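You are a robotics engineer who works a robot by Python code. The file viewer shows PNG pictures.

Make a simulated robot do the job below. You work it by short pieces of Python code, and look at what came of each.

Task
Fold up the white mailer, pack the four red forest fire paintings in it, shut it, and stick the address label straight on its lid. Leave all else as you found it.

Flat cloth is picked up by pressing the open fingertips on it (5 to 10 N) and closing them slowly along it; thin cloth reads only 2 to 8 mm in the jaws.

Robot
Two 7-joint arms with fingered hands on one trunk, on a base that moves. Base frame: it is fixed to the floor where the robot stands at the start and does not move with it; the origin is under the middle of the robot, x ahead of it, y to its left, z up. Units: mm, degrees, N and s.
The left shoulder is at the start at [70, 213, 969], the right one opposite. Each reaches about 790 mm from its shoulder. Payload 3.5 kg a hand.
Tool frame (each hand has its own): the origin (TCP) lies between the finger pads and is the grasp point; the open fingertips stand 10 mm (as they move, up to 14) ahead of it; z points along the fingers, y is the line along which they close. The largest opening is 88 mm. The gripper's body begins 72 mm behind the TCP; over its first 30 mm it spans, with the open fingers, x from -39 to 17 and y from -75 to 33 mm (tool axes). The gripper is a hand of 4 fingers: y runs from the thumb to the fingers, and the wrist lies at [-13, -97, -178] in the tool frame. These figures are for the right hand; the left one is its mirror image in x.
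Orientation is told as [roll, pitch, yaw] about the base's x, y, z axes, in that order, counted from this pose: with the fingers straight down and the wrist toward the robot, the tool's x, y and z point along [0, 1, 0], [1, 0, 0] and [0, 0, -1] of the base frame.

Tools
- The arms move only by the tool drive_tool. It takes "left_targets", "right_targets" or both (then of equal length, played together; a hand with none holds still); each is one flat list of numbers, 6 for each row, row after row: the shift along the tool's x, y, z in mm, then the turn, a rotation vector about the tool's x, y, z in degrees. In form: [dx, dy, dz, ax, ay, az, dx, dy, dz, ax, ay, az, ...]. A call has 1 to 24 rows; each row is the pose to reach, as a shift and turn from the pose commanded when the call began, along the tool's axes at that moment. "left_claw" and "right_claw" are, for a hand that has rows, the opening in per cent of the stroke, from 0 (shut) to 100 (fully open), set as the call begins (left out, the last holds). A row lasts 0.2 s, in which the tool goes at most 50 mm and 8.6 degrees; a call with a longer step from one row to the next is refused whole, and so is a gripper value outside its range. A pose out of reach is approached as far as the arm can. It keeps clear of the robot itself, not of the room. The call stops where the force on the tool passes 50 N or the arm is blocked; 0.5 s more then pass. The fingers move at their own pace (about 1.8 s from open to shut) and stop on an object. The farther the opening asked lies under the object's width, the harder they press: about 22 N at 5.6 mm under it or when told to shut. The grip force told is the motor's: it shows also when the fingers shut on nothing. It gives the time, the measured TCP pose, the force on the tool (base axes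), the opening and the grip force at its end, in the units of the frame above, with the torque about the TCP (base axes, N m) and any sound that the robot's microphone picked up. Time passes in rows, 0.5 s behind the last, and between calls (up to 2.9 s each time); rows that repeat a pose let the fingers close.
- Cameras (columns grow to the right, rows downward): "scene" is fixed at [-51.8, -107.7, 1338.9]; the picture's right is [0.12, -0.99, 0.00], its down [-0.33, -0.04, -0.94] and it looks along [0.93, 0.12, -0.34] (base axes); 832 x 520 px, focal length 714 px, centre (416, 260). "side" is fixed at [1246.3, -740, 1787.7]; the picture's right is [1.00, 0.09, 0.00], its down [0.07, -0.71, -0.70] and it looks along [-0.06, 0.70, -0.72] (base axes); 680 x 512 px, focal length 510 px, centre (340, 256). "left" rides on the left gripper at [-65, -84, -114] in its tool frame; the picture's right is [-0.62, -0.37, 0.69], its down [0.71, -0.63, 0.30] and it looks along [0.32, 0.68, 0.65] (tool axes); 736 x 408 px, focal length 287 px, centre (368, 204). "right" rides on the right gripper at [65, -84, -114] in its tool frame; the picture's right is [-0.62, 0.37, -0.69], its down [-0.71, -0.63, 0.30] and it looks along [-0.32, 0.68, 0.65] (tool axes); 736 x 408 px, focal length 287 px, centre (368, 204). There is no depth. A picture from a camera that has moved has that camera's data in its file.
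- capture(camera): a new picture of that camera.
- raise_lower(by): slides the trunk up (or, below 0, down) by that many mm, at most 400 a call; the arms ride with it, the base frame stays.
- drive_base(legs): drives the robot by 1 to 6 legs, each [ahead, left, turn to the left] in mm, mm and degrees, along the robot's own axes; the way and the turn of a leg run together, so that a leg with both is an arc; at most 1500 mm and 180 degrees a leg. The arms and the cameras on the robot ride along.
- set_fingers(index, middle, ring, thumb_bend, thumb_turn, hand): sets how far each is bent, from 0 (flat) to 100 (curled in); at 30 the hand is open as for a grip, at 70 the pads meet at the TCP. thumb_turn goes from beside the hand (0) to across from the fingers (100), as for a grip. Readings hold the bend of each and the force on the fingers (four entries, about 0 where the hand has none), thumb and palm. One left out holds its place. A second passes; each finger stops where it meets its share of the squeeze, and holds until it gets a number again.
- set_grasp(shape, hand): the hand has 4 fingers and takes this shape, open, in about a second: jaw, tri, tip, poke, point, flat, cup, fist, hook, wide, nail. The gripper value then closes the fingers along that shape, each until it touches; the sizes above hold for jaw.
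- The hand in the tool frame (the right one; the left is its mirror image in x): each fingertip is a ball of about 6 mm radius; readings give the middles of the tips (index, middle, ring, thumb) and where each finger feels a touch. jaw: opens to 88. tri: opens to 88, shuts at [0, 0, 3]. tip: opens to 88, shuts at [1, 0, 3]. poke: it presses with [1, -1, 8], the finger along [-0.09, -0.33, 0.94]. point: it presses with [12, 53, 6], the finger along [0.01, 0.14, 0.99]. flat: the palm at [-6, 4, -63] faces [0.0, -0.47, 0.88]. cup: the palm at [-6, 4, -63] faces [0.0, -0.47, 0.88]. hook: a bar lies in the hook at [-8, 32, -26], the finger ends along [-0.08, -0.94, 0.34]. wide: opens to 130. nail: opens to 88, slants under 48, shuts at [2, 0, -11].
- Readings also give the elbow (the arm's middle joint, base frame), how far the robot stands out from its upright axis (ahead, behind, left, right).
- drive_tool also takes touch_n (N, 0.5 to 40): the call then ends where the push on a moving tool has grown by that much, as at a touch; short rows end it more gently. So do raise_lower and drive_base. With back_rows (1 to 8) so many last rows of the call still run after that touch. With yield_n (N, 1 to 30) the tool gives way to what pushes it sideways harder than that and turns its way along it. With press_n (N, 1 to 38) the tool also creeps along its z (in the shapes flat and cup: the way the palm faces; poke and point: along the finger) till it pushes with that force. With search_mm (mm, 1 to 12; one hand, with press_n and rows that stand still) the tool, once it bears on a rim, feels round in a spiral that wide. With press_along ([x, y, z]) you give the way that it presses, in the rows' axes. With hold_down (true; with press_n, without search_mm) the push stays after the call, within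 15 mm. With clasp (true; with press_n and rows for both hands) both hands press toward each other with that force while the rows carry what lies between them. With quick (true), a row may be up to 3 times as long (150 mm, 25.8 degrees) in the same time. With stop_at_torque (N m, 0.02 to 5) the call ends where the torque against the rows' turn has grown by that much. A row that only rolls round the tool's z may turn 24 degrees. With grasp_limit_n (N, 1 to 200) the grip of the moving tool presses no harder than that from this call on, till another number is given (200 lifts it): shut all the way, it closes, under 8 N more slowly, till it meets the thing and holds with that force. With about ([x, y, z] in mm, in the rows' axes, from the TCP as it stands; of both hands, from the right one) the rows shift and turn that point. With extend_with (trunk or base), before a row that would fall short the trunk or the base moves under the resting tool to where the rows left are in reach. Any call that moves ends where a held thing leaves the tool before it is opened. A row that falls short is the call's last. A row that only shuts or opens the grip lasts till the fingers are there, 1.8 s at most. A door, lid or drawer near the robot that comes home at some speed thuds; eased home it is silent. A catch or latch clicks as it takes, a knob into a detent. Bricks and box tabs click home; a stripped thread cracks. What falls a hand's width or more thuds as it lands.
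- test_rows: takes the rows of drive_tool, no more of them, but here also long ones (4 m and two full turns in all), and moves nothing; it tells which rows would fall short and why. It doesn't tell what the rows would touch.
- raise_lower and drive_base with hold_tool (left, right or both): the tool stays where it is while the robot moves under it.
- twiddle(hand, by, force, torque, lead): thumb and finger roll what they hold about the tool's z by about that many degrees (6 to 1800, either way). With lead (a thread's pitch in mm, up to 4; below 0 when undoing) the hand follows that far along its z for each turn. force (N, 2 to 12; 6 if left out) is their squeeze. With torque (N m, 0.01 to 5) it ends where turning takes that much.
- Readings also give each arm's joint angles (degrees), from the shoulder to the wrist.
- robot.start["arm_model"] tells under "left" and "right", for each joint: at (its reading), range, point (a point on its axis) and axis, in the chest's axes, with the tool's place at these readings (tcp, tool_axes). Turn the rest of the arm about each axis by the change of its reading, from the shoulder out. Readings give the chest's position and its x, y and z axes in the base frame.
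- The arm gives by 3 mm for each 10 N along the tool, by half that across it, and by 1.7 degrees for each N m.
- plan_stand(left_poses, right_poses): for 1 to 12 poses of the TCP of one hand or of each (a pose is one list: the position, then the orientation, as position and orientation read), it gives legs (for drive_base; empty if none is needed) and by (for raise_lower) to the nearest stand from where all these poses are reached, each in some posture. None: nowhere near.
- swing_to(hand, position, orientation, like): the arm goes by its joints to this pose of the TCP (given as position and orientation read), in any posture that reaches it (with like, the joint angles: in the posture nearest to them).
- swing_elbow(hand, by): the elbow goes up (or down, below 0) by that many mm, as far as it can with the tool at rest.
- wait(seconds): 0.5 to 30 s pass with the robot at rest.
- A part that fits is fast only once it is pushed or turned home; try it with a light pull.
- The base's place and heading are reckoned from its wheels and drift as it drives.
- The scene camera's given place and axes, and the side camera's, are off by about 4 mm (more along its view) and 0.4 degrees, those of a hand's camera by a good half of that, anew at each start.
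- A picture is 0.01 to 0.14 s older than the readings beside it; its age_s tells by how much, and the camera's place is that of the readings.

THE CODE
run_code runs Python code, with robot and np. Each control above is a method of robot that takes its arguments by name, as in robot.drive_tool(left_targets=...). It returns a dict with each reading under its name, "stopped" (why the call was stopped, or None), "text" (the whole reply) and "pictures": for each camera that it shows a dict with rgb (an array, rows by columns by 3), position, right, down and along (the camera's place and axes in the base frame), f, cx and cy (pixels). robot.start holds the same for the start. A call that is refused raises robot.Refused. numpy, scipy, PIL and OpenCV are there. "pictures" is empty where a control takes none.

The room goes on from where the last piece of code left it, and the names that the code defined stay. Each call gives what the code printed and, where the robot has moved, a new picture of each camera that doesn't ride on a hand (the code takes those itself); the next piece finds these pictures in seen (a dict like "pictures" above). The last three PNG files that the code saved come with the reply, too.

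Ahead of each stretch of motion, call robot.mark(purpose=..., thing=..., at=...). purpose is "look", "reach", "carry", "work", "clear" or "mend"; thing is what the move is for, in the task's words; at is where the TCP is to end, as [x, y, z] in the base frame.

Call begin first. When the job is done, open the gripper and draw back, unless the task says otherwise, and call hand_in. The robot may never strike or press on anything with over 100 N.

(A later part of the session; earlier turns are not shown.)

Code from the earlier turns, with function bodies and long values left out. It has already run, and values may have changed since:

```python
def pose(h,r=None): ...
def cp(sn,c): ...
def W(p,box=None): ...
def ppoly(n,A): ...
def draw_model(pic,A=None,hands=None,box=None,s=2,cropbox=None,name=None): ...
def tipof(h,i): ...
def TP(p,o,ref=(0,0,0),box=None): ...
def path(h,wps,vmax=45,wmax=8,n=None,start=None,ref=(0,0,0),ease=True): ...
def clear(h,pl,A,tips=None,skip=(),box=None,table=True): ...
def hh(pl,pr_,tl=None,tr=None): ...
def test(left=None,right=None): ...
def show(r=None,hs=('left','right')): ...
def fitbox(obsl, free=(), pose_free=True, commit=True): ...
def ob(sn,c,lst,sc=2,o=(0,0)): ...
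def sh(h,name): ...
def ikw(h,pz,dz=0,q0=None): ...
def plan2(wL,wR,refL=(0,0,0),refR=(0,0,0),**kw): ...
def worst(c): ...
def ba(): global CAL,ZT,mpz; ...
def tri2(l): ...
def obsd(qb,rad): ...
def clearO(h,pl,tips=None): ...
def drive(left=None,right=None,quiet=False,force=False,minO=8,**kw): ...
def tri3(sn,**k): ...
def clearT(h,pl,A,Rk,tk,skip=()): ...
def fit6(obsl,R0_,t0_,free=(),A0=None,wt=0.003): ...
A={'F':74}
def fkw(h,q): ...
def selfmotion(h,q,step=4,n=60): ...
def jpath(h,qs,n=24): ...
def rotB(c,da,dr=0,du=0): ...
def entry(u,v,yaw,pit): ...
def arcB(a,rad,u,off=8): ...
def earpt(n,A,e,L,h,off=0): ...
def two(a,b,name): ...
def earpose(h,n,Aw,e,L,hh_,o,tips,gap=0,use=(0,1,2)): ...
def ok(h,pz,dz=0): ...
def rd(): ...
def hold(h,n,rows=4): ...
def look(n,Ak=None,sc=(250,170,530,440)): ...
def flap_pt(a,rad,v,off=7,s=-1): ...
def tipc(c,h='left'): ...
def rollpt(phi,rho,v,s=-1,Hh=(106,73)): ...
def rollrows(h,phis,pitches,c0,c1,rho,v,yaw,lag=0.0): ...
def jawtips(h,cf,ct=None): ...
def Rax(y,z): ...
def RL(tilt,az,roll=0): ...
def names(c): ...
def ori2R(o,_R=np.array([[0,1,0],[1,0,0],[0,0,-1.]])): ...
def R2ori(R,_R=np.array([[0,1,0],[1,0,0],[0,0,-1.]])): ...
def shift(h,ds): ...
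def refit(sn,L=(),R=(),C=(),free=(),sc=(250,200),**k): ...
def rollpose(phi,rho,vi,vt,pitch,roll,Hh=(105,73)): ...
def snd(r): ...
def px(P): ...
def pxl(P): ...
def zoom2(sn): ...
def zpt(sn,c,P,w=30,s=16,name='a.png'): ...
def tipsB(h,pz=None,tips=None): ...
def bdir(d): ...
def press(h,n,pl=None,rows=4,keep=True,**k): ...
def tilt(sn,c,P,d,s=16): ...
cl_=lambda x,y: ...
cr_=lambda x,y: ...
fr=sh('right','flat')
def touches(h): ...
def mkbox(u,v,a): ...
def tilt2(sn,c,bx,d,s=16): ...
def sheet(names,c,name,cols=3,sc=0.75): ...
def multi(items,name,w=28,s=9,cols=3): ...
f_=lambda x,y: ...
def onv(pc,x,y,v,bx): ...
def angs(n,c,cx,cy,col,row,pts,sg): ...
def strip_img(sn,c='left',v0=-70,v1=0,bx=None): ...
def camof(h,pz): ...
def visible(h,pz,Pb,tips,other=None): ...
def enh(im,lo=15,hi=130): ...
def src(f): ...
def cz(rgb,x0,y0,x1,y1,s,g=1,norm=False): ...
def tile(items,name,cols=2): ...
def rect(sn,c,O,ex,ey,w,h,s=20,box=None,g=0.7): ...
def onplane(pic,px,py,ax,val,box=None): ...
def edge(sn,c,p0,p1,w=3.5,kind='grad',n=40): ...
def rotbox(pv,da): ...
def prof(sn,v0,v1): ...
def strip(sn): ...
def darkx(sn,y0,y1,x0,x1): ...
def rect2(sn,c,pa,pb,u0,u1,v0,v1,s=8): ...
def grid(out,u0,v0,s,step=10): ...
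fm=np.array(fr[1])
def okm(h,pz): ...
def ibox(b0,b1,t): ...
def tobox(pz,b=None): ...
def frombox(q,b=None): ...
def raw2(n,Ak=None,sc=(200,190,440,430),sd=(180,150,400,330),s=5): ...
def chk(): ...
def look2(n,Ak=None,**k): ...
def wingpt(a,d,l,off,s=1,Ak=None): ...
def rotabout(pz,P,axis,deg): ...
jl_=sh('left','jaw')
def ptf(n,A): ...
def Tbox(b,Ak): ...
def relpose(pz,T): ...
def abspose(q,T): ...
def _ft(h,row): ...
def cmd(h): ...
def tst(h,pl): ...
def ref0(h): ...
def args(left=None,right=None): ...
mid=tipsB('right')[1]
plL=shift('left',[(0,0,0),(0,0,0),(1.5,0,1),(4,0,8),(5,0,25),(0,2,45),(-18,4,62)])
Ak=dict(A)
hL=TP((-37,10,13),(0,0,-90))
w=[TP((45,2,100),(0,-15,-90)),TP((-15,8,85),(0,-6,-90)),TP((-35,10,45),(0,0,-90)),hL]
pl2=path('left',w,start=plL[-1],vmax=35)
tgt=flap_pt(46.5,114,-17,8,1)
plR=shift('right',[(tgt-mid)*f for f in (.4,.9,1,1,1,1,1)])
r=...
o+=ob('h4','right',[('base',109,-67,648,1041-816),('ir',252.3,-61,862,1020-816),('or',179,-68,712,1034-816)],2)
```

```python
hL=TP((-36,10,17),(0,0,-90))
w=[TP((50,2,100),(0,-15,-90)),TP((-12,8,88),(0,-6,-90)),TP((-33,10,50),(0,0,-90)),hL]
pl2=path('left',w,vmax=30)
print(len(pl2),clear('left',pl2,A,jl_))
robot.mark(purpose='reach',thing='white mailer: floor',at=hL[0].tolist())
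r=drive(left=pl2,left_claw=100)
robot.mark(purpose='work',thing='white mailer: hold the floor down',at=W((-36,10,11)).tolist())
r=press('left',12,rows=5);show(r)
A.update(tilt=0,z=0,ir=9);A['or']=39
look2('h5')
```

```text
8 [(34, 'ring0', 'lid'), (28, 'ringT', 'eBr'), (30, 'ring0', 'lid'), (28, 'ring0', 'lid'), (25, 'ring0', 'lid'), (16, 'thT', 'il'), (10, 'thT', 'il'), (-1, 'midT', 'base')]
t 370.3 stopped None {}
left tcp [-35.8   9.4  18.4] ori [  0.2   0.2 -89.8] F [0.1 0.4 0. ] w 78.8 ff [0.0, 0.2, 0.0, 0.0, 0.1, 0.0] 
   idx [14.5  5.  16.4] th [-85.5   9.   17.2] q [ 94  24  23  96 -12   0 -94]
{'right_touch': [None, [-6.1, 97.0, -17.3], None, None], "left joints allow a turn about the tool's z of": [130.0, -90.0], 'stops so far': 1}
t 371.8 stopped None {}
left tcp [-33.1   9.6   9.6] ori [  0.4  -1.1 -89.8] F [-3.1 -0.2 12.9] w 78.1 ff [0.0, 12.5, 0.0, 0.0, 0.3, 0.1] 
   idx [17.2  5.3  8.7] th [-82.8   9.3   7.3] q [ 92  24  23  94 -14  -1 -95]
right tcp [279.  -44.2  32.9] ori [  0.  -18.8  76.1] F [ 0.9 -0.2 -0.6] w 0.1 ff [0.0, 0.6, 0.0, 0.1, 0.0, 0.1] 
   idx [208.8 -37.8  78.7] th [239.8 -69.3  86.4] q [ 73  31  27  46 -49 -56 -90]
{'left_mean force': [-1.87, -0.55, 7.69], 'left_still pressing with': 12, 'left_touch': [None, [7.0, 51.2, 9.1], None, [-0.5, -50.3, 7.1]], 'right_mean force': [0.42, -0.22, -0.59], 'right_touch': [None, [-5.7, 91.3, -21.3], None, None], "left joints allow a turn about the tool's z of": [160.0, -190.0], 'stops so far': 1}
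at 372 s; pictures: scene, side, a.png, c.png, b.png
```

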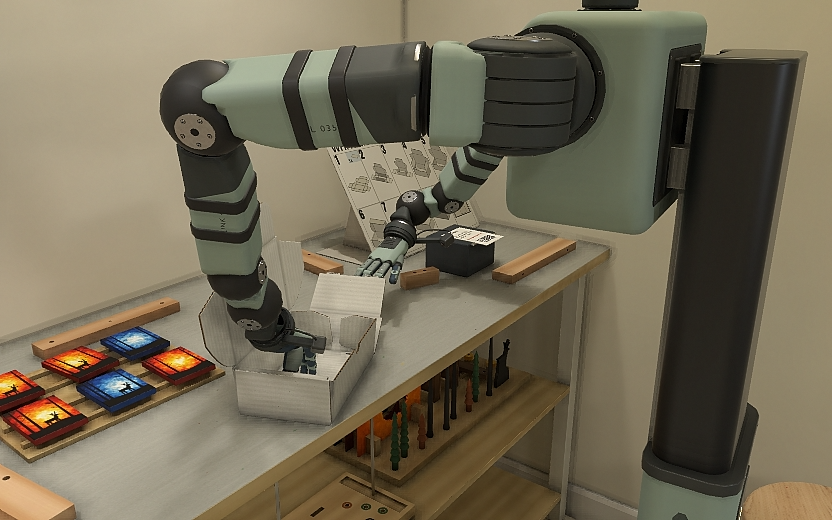

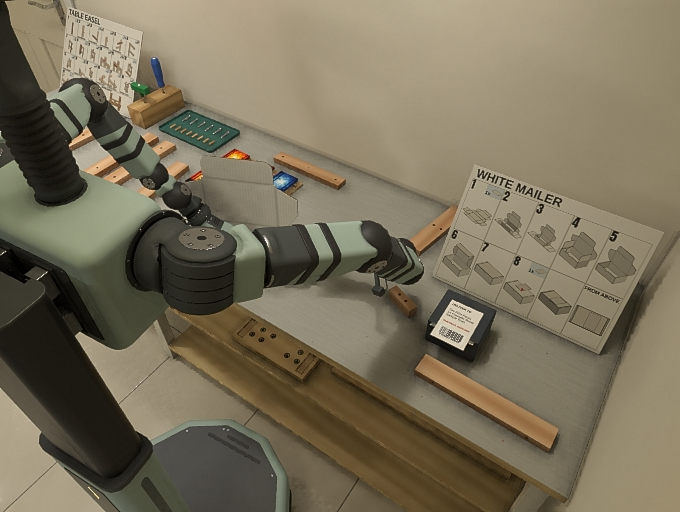

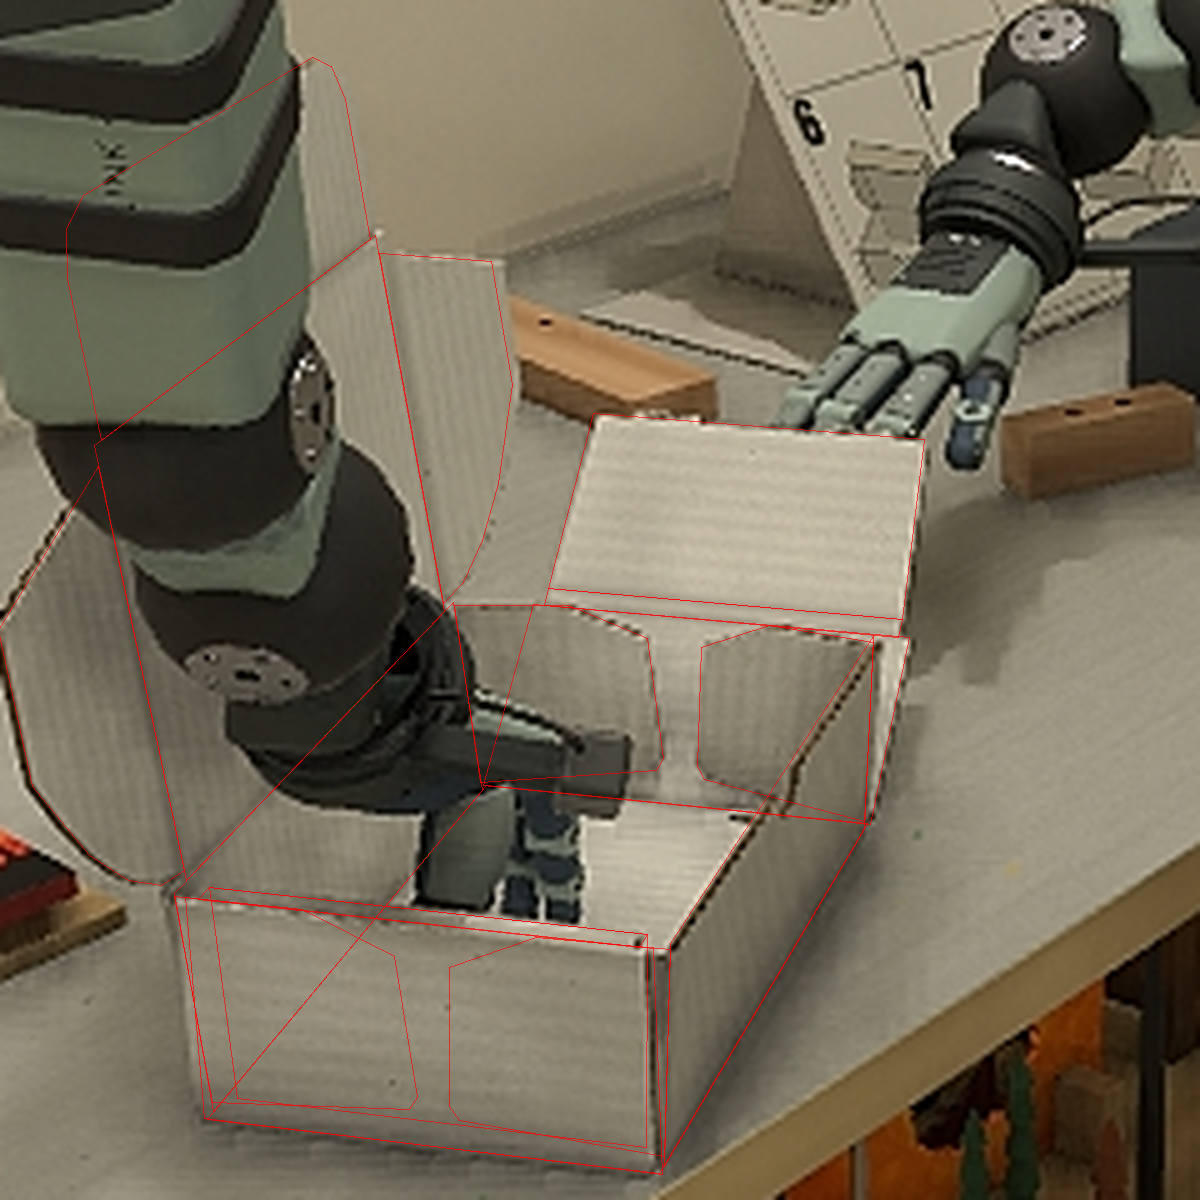

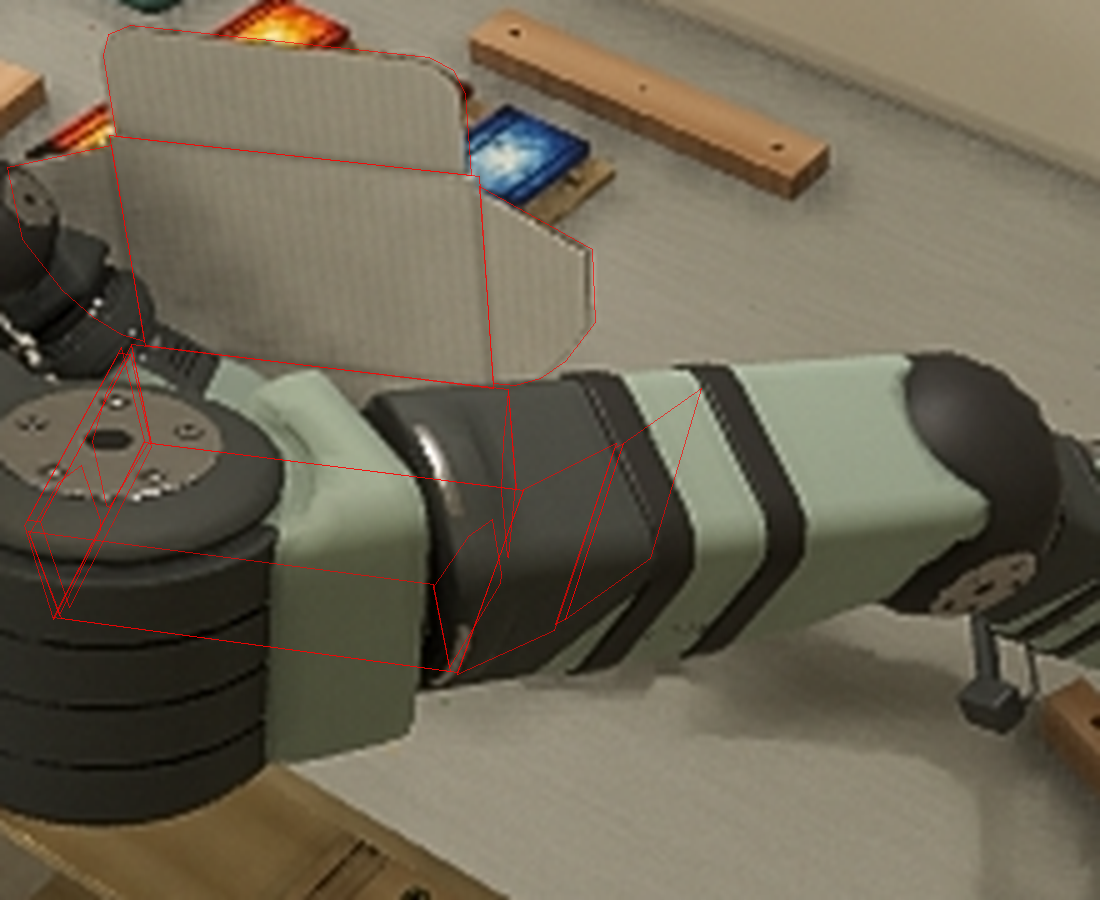

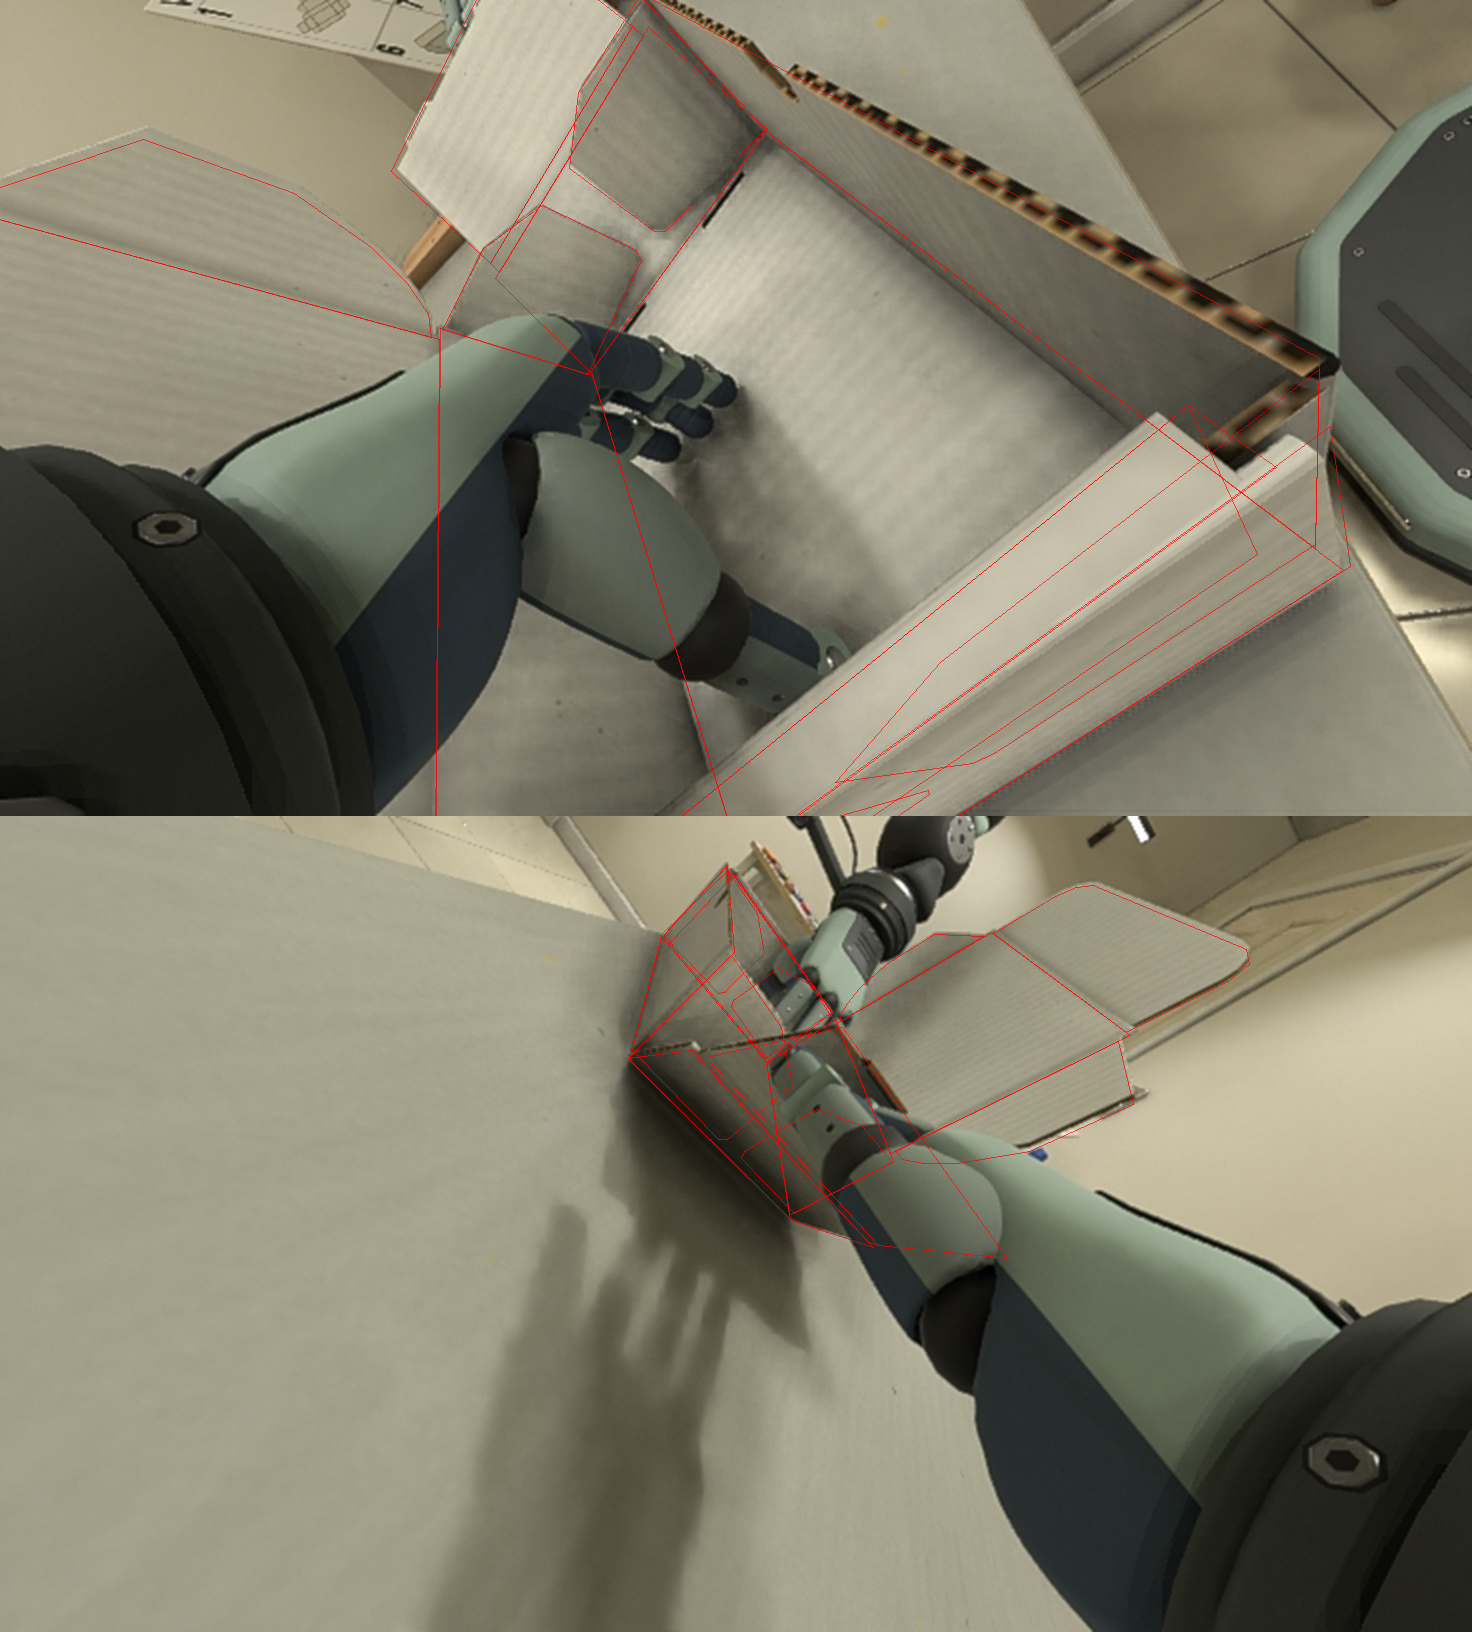

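```python
print(tipsB('right'))
w=[TP(flap_pt(a,rad,v,8,1),(0,pit,yaw),fm) for a,rad,v,pit,yaw in [(55,118,-18,-19,80),(70,114,-21,-19,85),(85,111,-24,-18,89)]]
w+=[TP(rollpt(ph,36,-25,1),(0,-17,90),fm) for ph in (10,30)]
w2=[TP(rollpt(ph,35,-25,1),(0,-17,90),fm) for ph in (55,80,100)]
for x in w+w2: print(tipsB('right',x,fr).round(0).tolist(),ok('right',x))
print(hh([pose('left')],w+w2,tr=fr))
plR=path('right',w,vmax=20,wmax=5,ref=fm);print(len(plR),tst('right',plR),min(clearO('right',plR)))
Ak=dict(A);Ak.update({'or':90,'tr':50,'ir':50,'eFr':90,'eBr':90})
print(clear('right',w2[-1:],Ak,fr),clear('right',w2[-1:],Ak,fr,skip=('idx','mid','ring','idxT','midT','ringT')))
```

```text
[[208.8 -37.8  78.7]
 [205.  -16.5  76.4]
 [216.2  -0.7  79. ]
 [239.8 -69.3  86.4]]
[[189.0, -38.0, 96.0], [183.0, -18.0, 93.0], [194.0, -0.0, 95.0], [222.0, -69.0, 102.0]] ([78, 30, 26, 51, -45, -56, -94], 0, 39)
[[163.0, -40.0, 108.0], [156.0, -21.0, 105.0], [165.0, -3.0, 107.0], [199.0, -69.0, 115.0]] ([81, 26, 23, 54, -45, -57, -94], 0, 39)
[[136.0, -43.0, 114.0], [127.0, -24.0, 111.0], [134.0, -5.0, 113.0], [173.0, -69.0, 121.0]] ([85, 22, 20, 58, -44, -55, -95], 0, 40)
[[116.0, -44.0, 113.0], [107.0, -25.0, 110.0], [114.0, -6.0, 112.0], [154.0, -69.0, 121.0]] ([87, 19, 18, 62, -44, -51, -95], 0, 40)
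[[103.0, -43.0, 111.0], [94.0, -25.0, 108.0], [101.0, -6.0, 110.0], [141.0, -69.0, 119.0]] ([87, 18, 17, 63, -43, -49, -96], 0, 41)
[[91.0, -44.0, 102.0], [81.0, -25.0, 99.0], [89.0, -6.0, 101.0], [128.0, -69.0, 110.0]] ([86, 17, 17, 63, -43, -47, -96], 0, 40)
[[82.0, -44.0, 89.0], [73.0, -25.0, 86.0], [80.0, -6.0, 88.0], [120.0, -69.0, 97.0]] ([84, 15, 18, 61, -42, -46, -96], 0, 38)
[[79.0, -43.0, 77.0], [70.0, -25.0, 74.0], [78.0, -6.0, 76.0], [117.0, -69.0, 85.0]] ([81, 15, 19, 58, -43, -47, -96], 0, 38)
[(174, 'idx', 'midT'), (152, 'idx', 'midT'), (128, 'idx', 'midT'), (110, 'idx', 'midT'), (98, 'idx', 'midT'), (84, 'idx', 'midT'), (72, 'idx', 'midT'), (66, 'idx', 'midT')]
8 every row is in reach (72, 'ring0', 'block')
[(-2, 'midT', 'ir')] [(9, 'thT', 'or')]
at 374 s; pictures: scene, side
```

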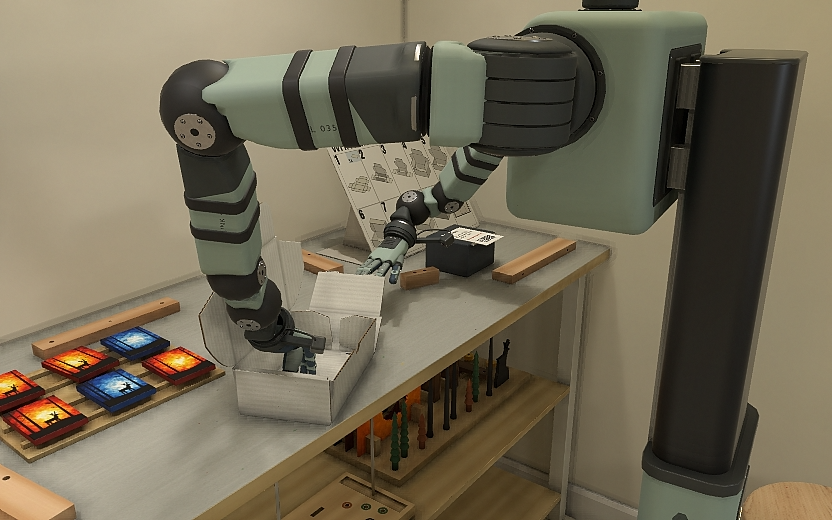

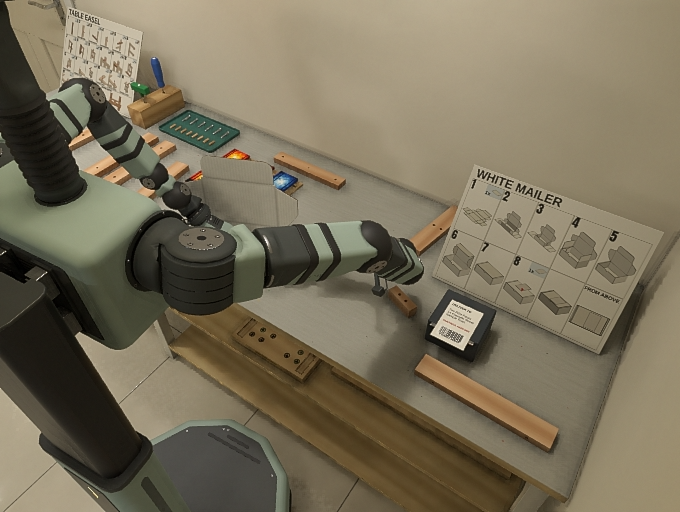

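```python
robot.mark(purpose='work',thing='white mailer: right side flap',at=plR[-1][0].tolist())
r=drive(right=plR);show(r,('left',))
A.update({'or':88,'tr':17,'ir':17,'eFr':90,'eBr':90})
look2('h6')
```

```text
t 376.1 stopped None {}
right tcp [174.6 -33.6  67.2] ori [ -0.1 -17.2  89.8] F [ 4.7  0.5 -0.4] w 0.1 ff [0.1, 3.0, 0.0, 0.0, 0.0, 0.0] 
   idx [103.7 -44.  111.1] th [141.  -67.3 119.8] q [ 87  17  14  62 -49 -47 -91]
{'left_still pressing with': 12, 'left_touch': [None, [8.1, 53.0, 9.7], None, [-0.2, -49.6, 7.1]], 'right_touch': [None, [-9.1, 92.7, -12.4], None, None], "right joints allow a turn about the tool's z of": [350.0, -110.0], 'stops so far': 1}
t 376.1 stopped None {}
left tcp [-33.3   9.8   9.6] ori [  0.4  -1.1 -89.8] F [-4.9 -1.4 13.1] w 78.8 ff [0.1, 13.2, 0.0, 0.1, 0.3, 0.0] 
   idx [17.   5.5  8.7] th [-83.    9.4   7.3] q [ 92  25  23  94 -14  -1 -95]
{'left_still pressing with': 12, 'left_touch': [None, [8.1, 53.0, 9.7], None, [-0.2, -49.6, 7.1]], 'right_touch': [None, [-9.1, 92.7, -12.4], None, None], "right joints allow a turn about the tool's z of": [350.0, -110.0], 'stops so far': 1}
at 376 s; pictures: scene, side, a.png, c.png, b.png
```

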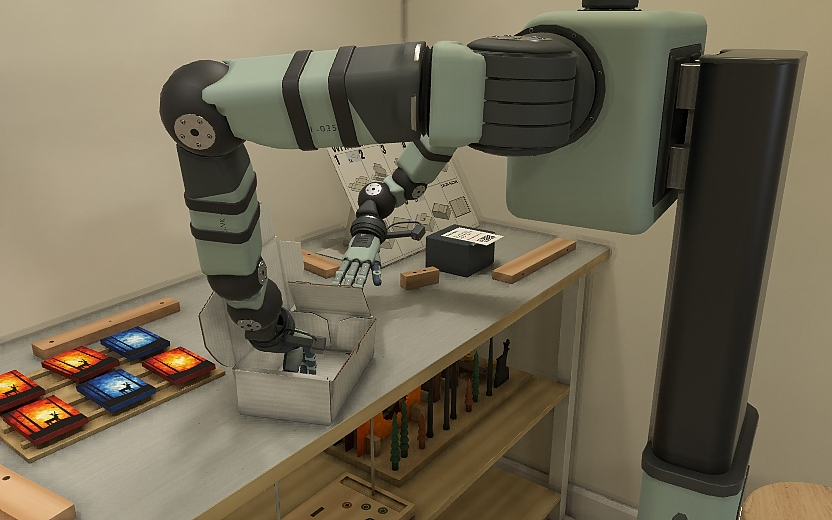

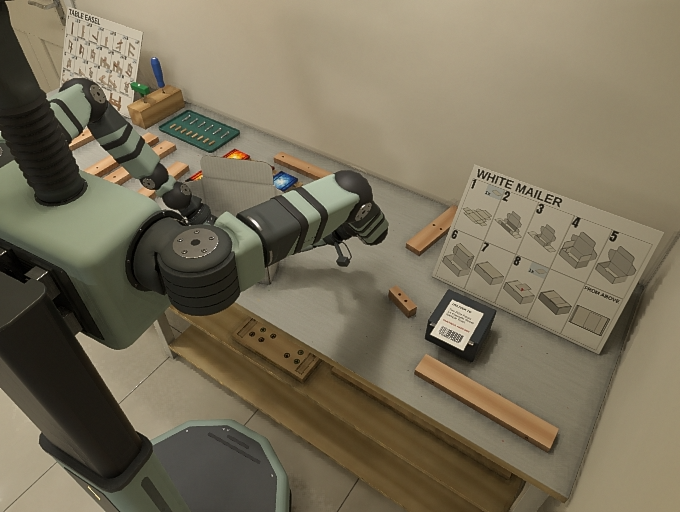

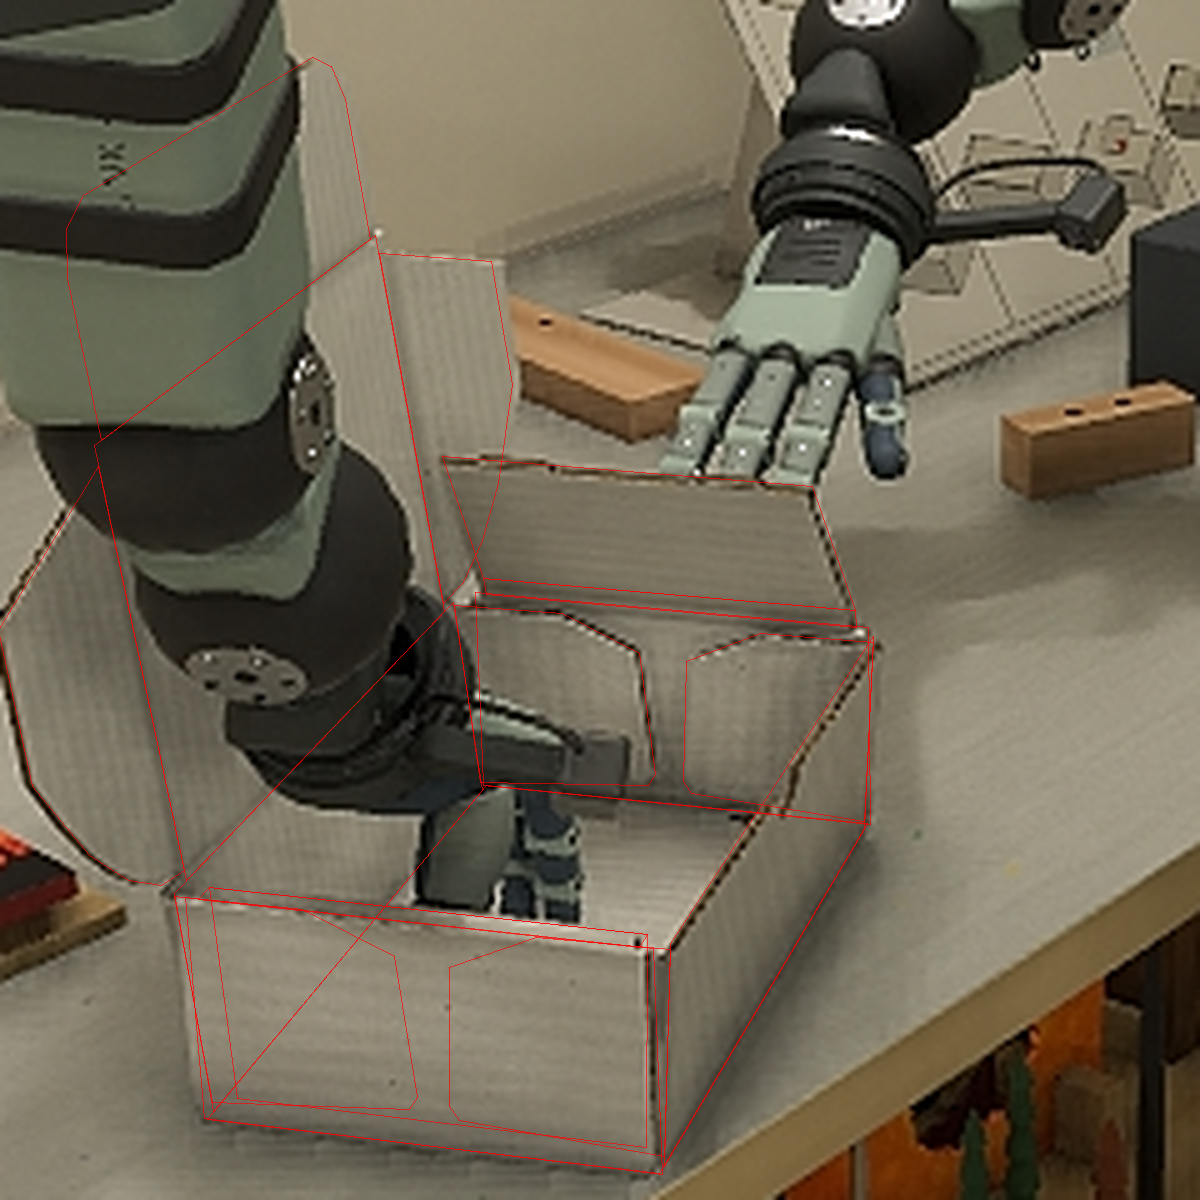

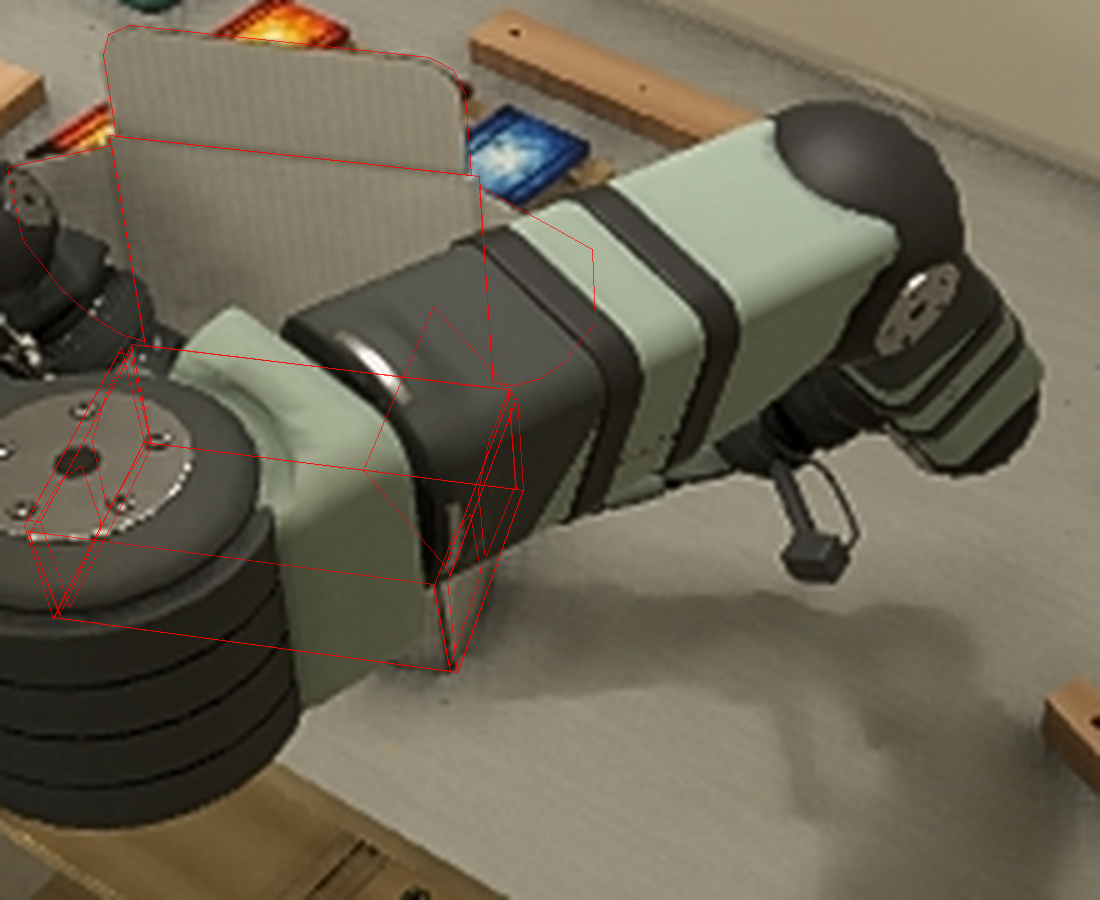

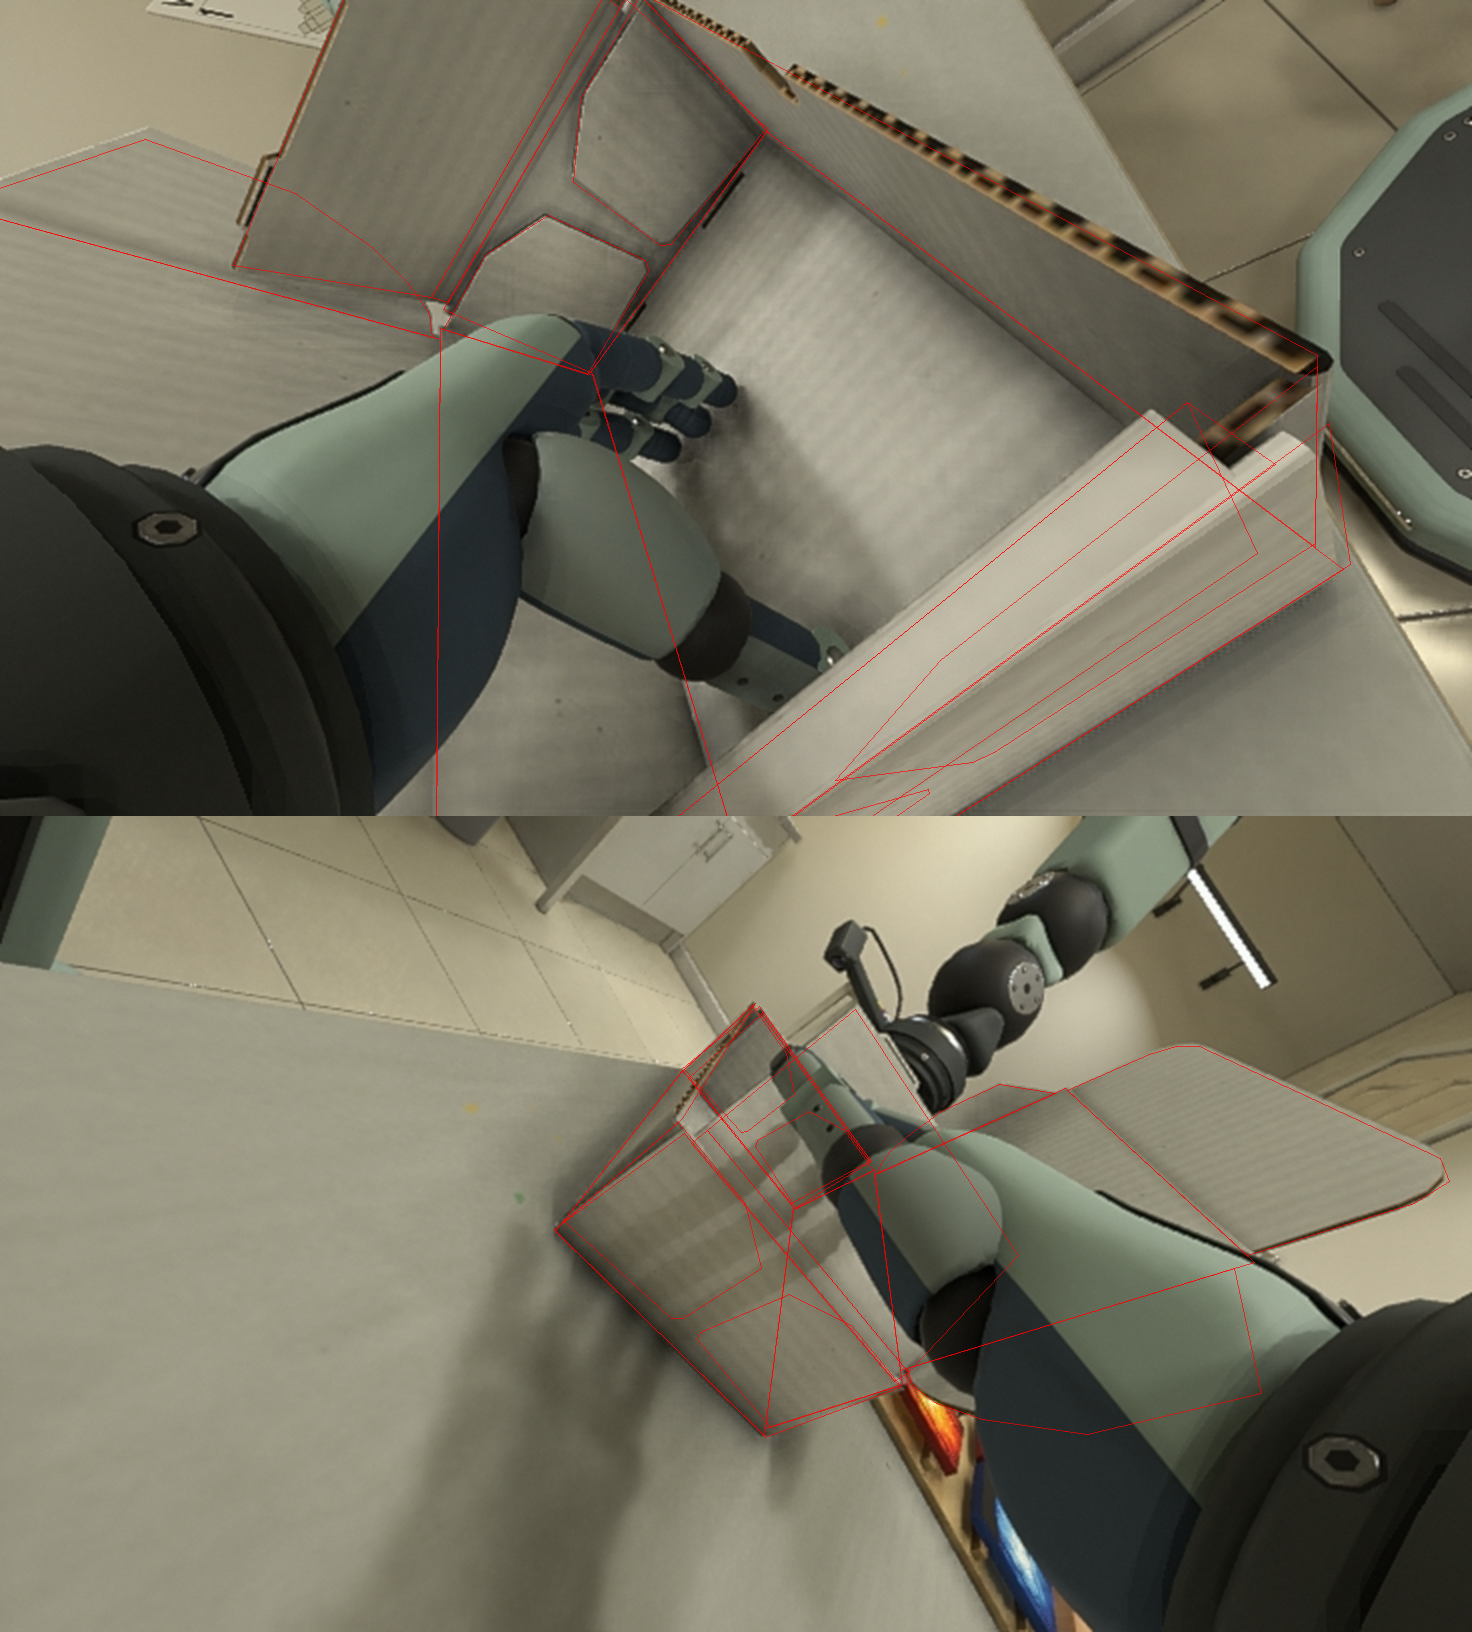

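```python
plR=path('right',w2,vmax=12,wmax=5,ref=fm)
robot.mark(purpose='work',thing='white mailer: right inner panel',at=plR[-1][0].tolist())
r=drive(right=plR);show(r,('left',));print(tipsB('right'))
A.update({'or':90,'tr':50,'ir':50})
look2('h7')
```

```text
t 377.8 stopped None {}
right tcp [148.  -34.   37.2] ori [ -0.1 -17.6  90.1] F [ 0.  -0.3  3. ] w 0.1 ff [1.5, 0.5, 0.7, 0.0, 0.0, 0.1] 
   idx [ 77.4 -44.9  81.6] th [114.8 -68.   90. ] q [ 82  14  15  58 -48 -44 -92]
{'left_still pressing with': 12, 'left_touch': [None, [7.0, 54.6, 9.4], None, None], 'right_touch': [[9.8, 80.1, -16.2], [-8.5, 90.1, -13.5], [-27.2, 81.6, -16.5], None], "right joints allow a turn about the tool's z of": [350.0, -130.0], 'stops so far': 1}
t 377.8 stopped None {}
left tcp [-35.3  10.   11.9] ori [  0.6  -1.1 -89.8] F [-2.4 -1.7 11.1] w 86.0 ff [0.0, 11.5, 0.0, 0.1, 0.3, 0.1] 
   idx [15.1  5.7 11. ] th [-86.4  10.3  10. ] q [ 92  25  23  94 -14  -1 -95]
{'left_still pressing with': 12, 'left_touch': [None, [7.0, 54.6, 9.4], None, None], 'right_touch': [[9.8, 80.1, -16.2], [-8.5, 90.1, -13.5], [-27.2, 81.6, -16.5], None], "right joints allow a turn about the tool's z of": [350.0, -130.0], 'stops so far': 1}
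[[ 77.4 -44.9  81.6]
 [ 67.3 -26.   83. ]
 [ 75.8  -6.4  81.9]
 [114.8 -68.   90. ]]
at 378 s; pictures: scene, side, a.png, c.png, b.png
```

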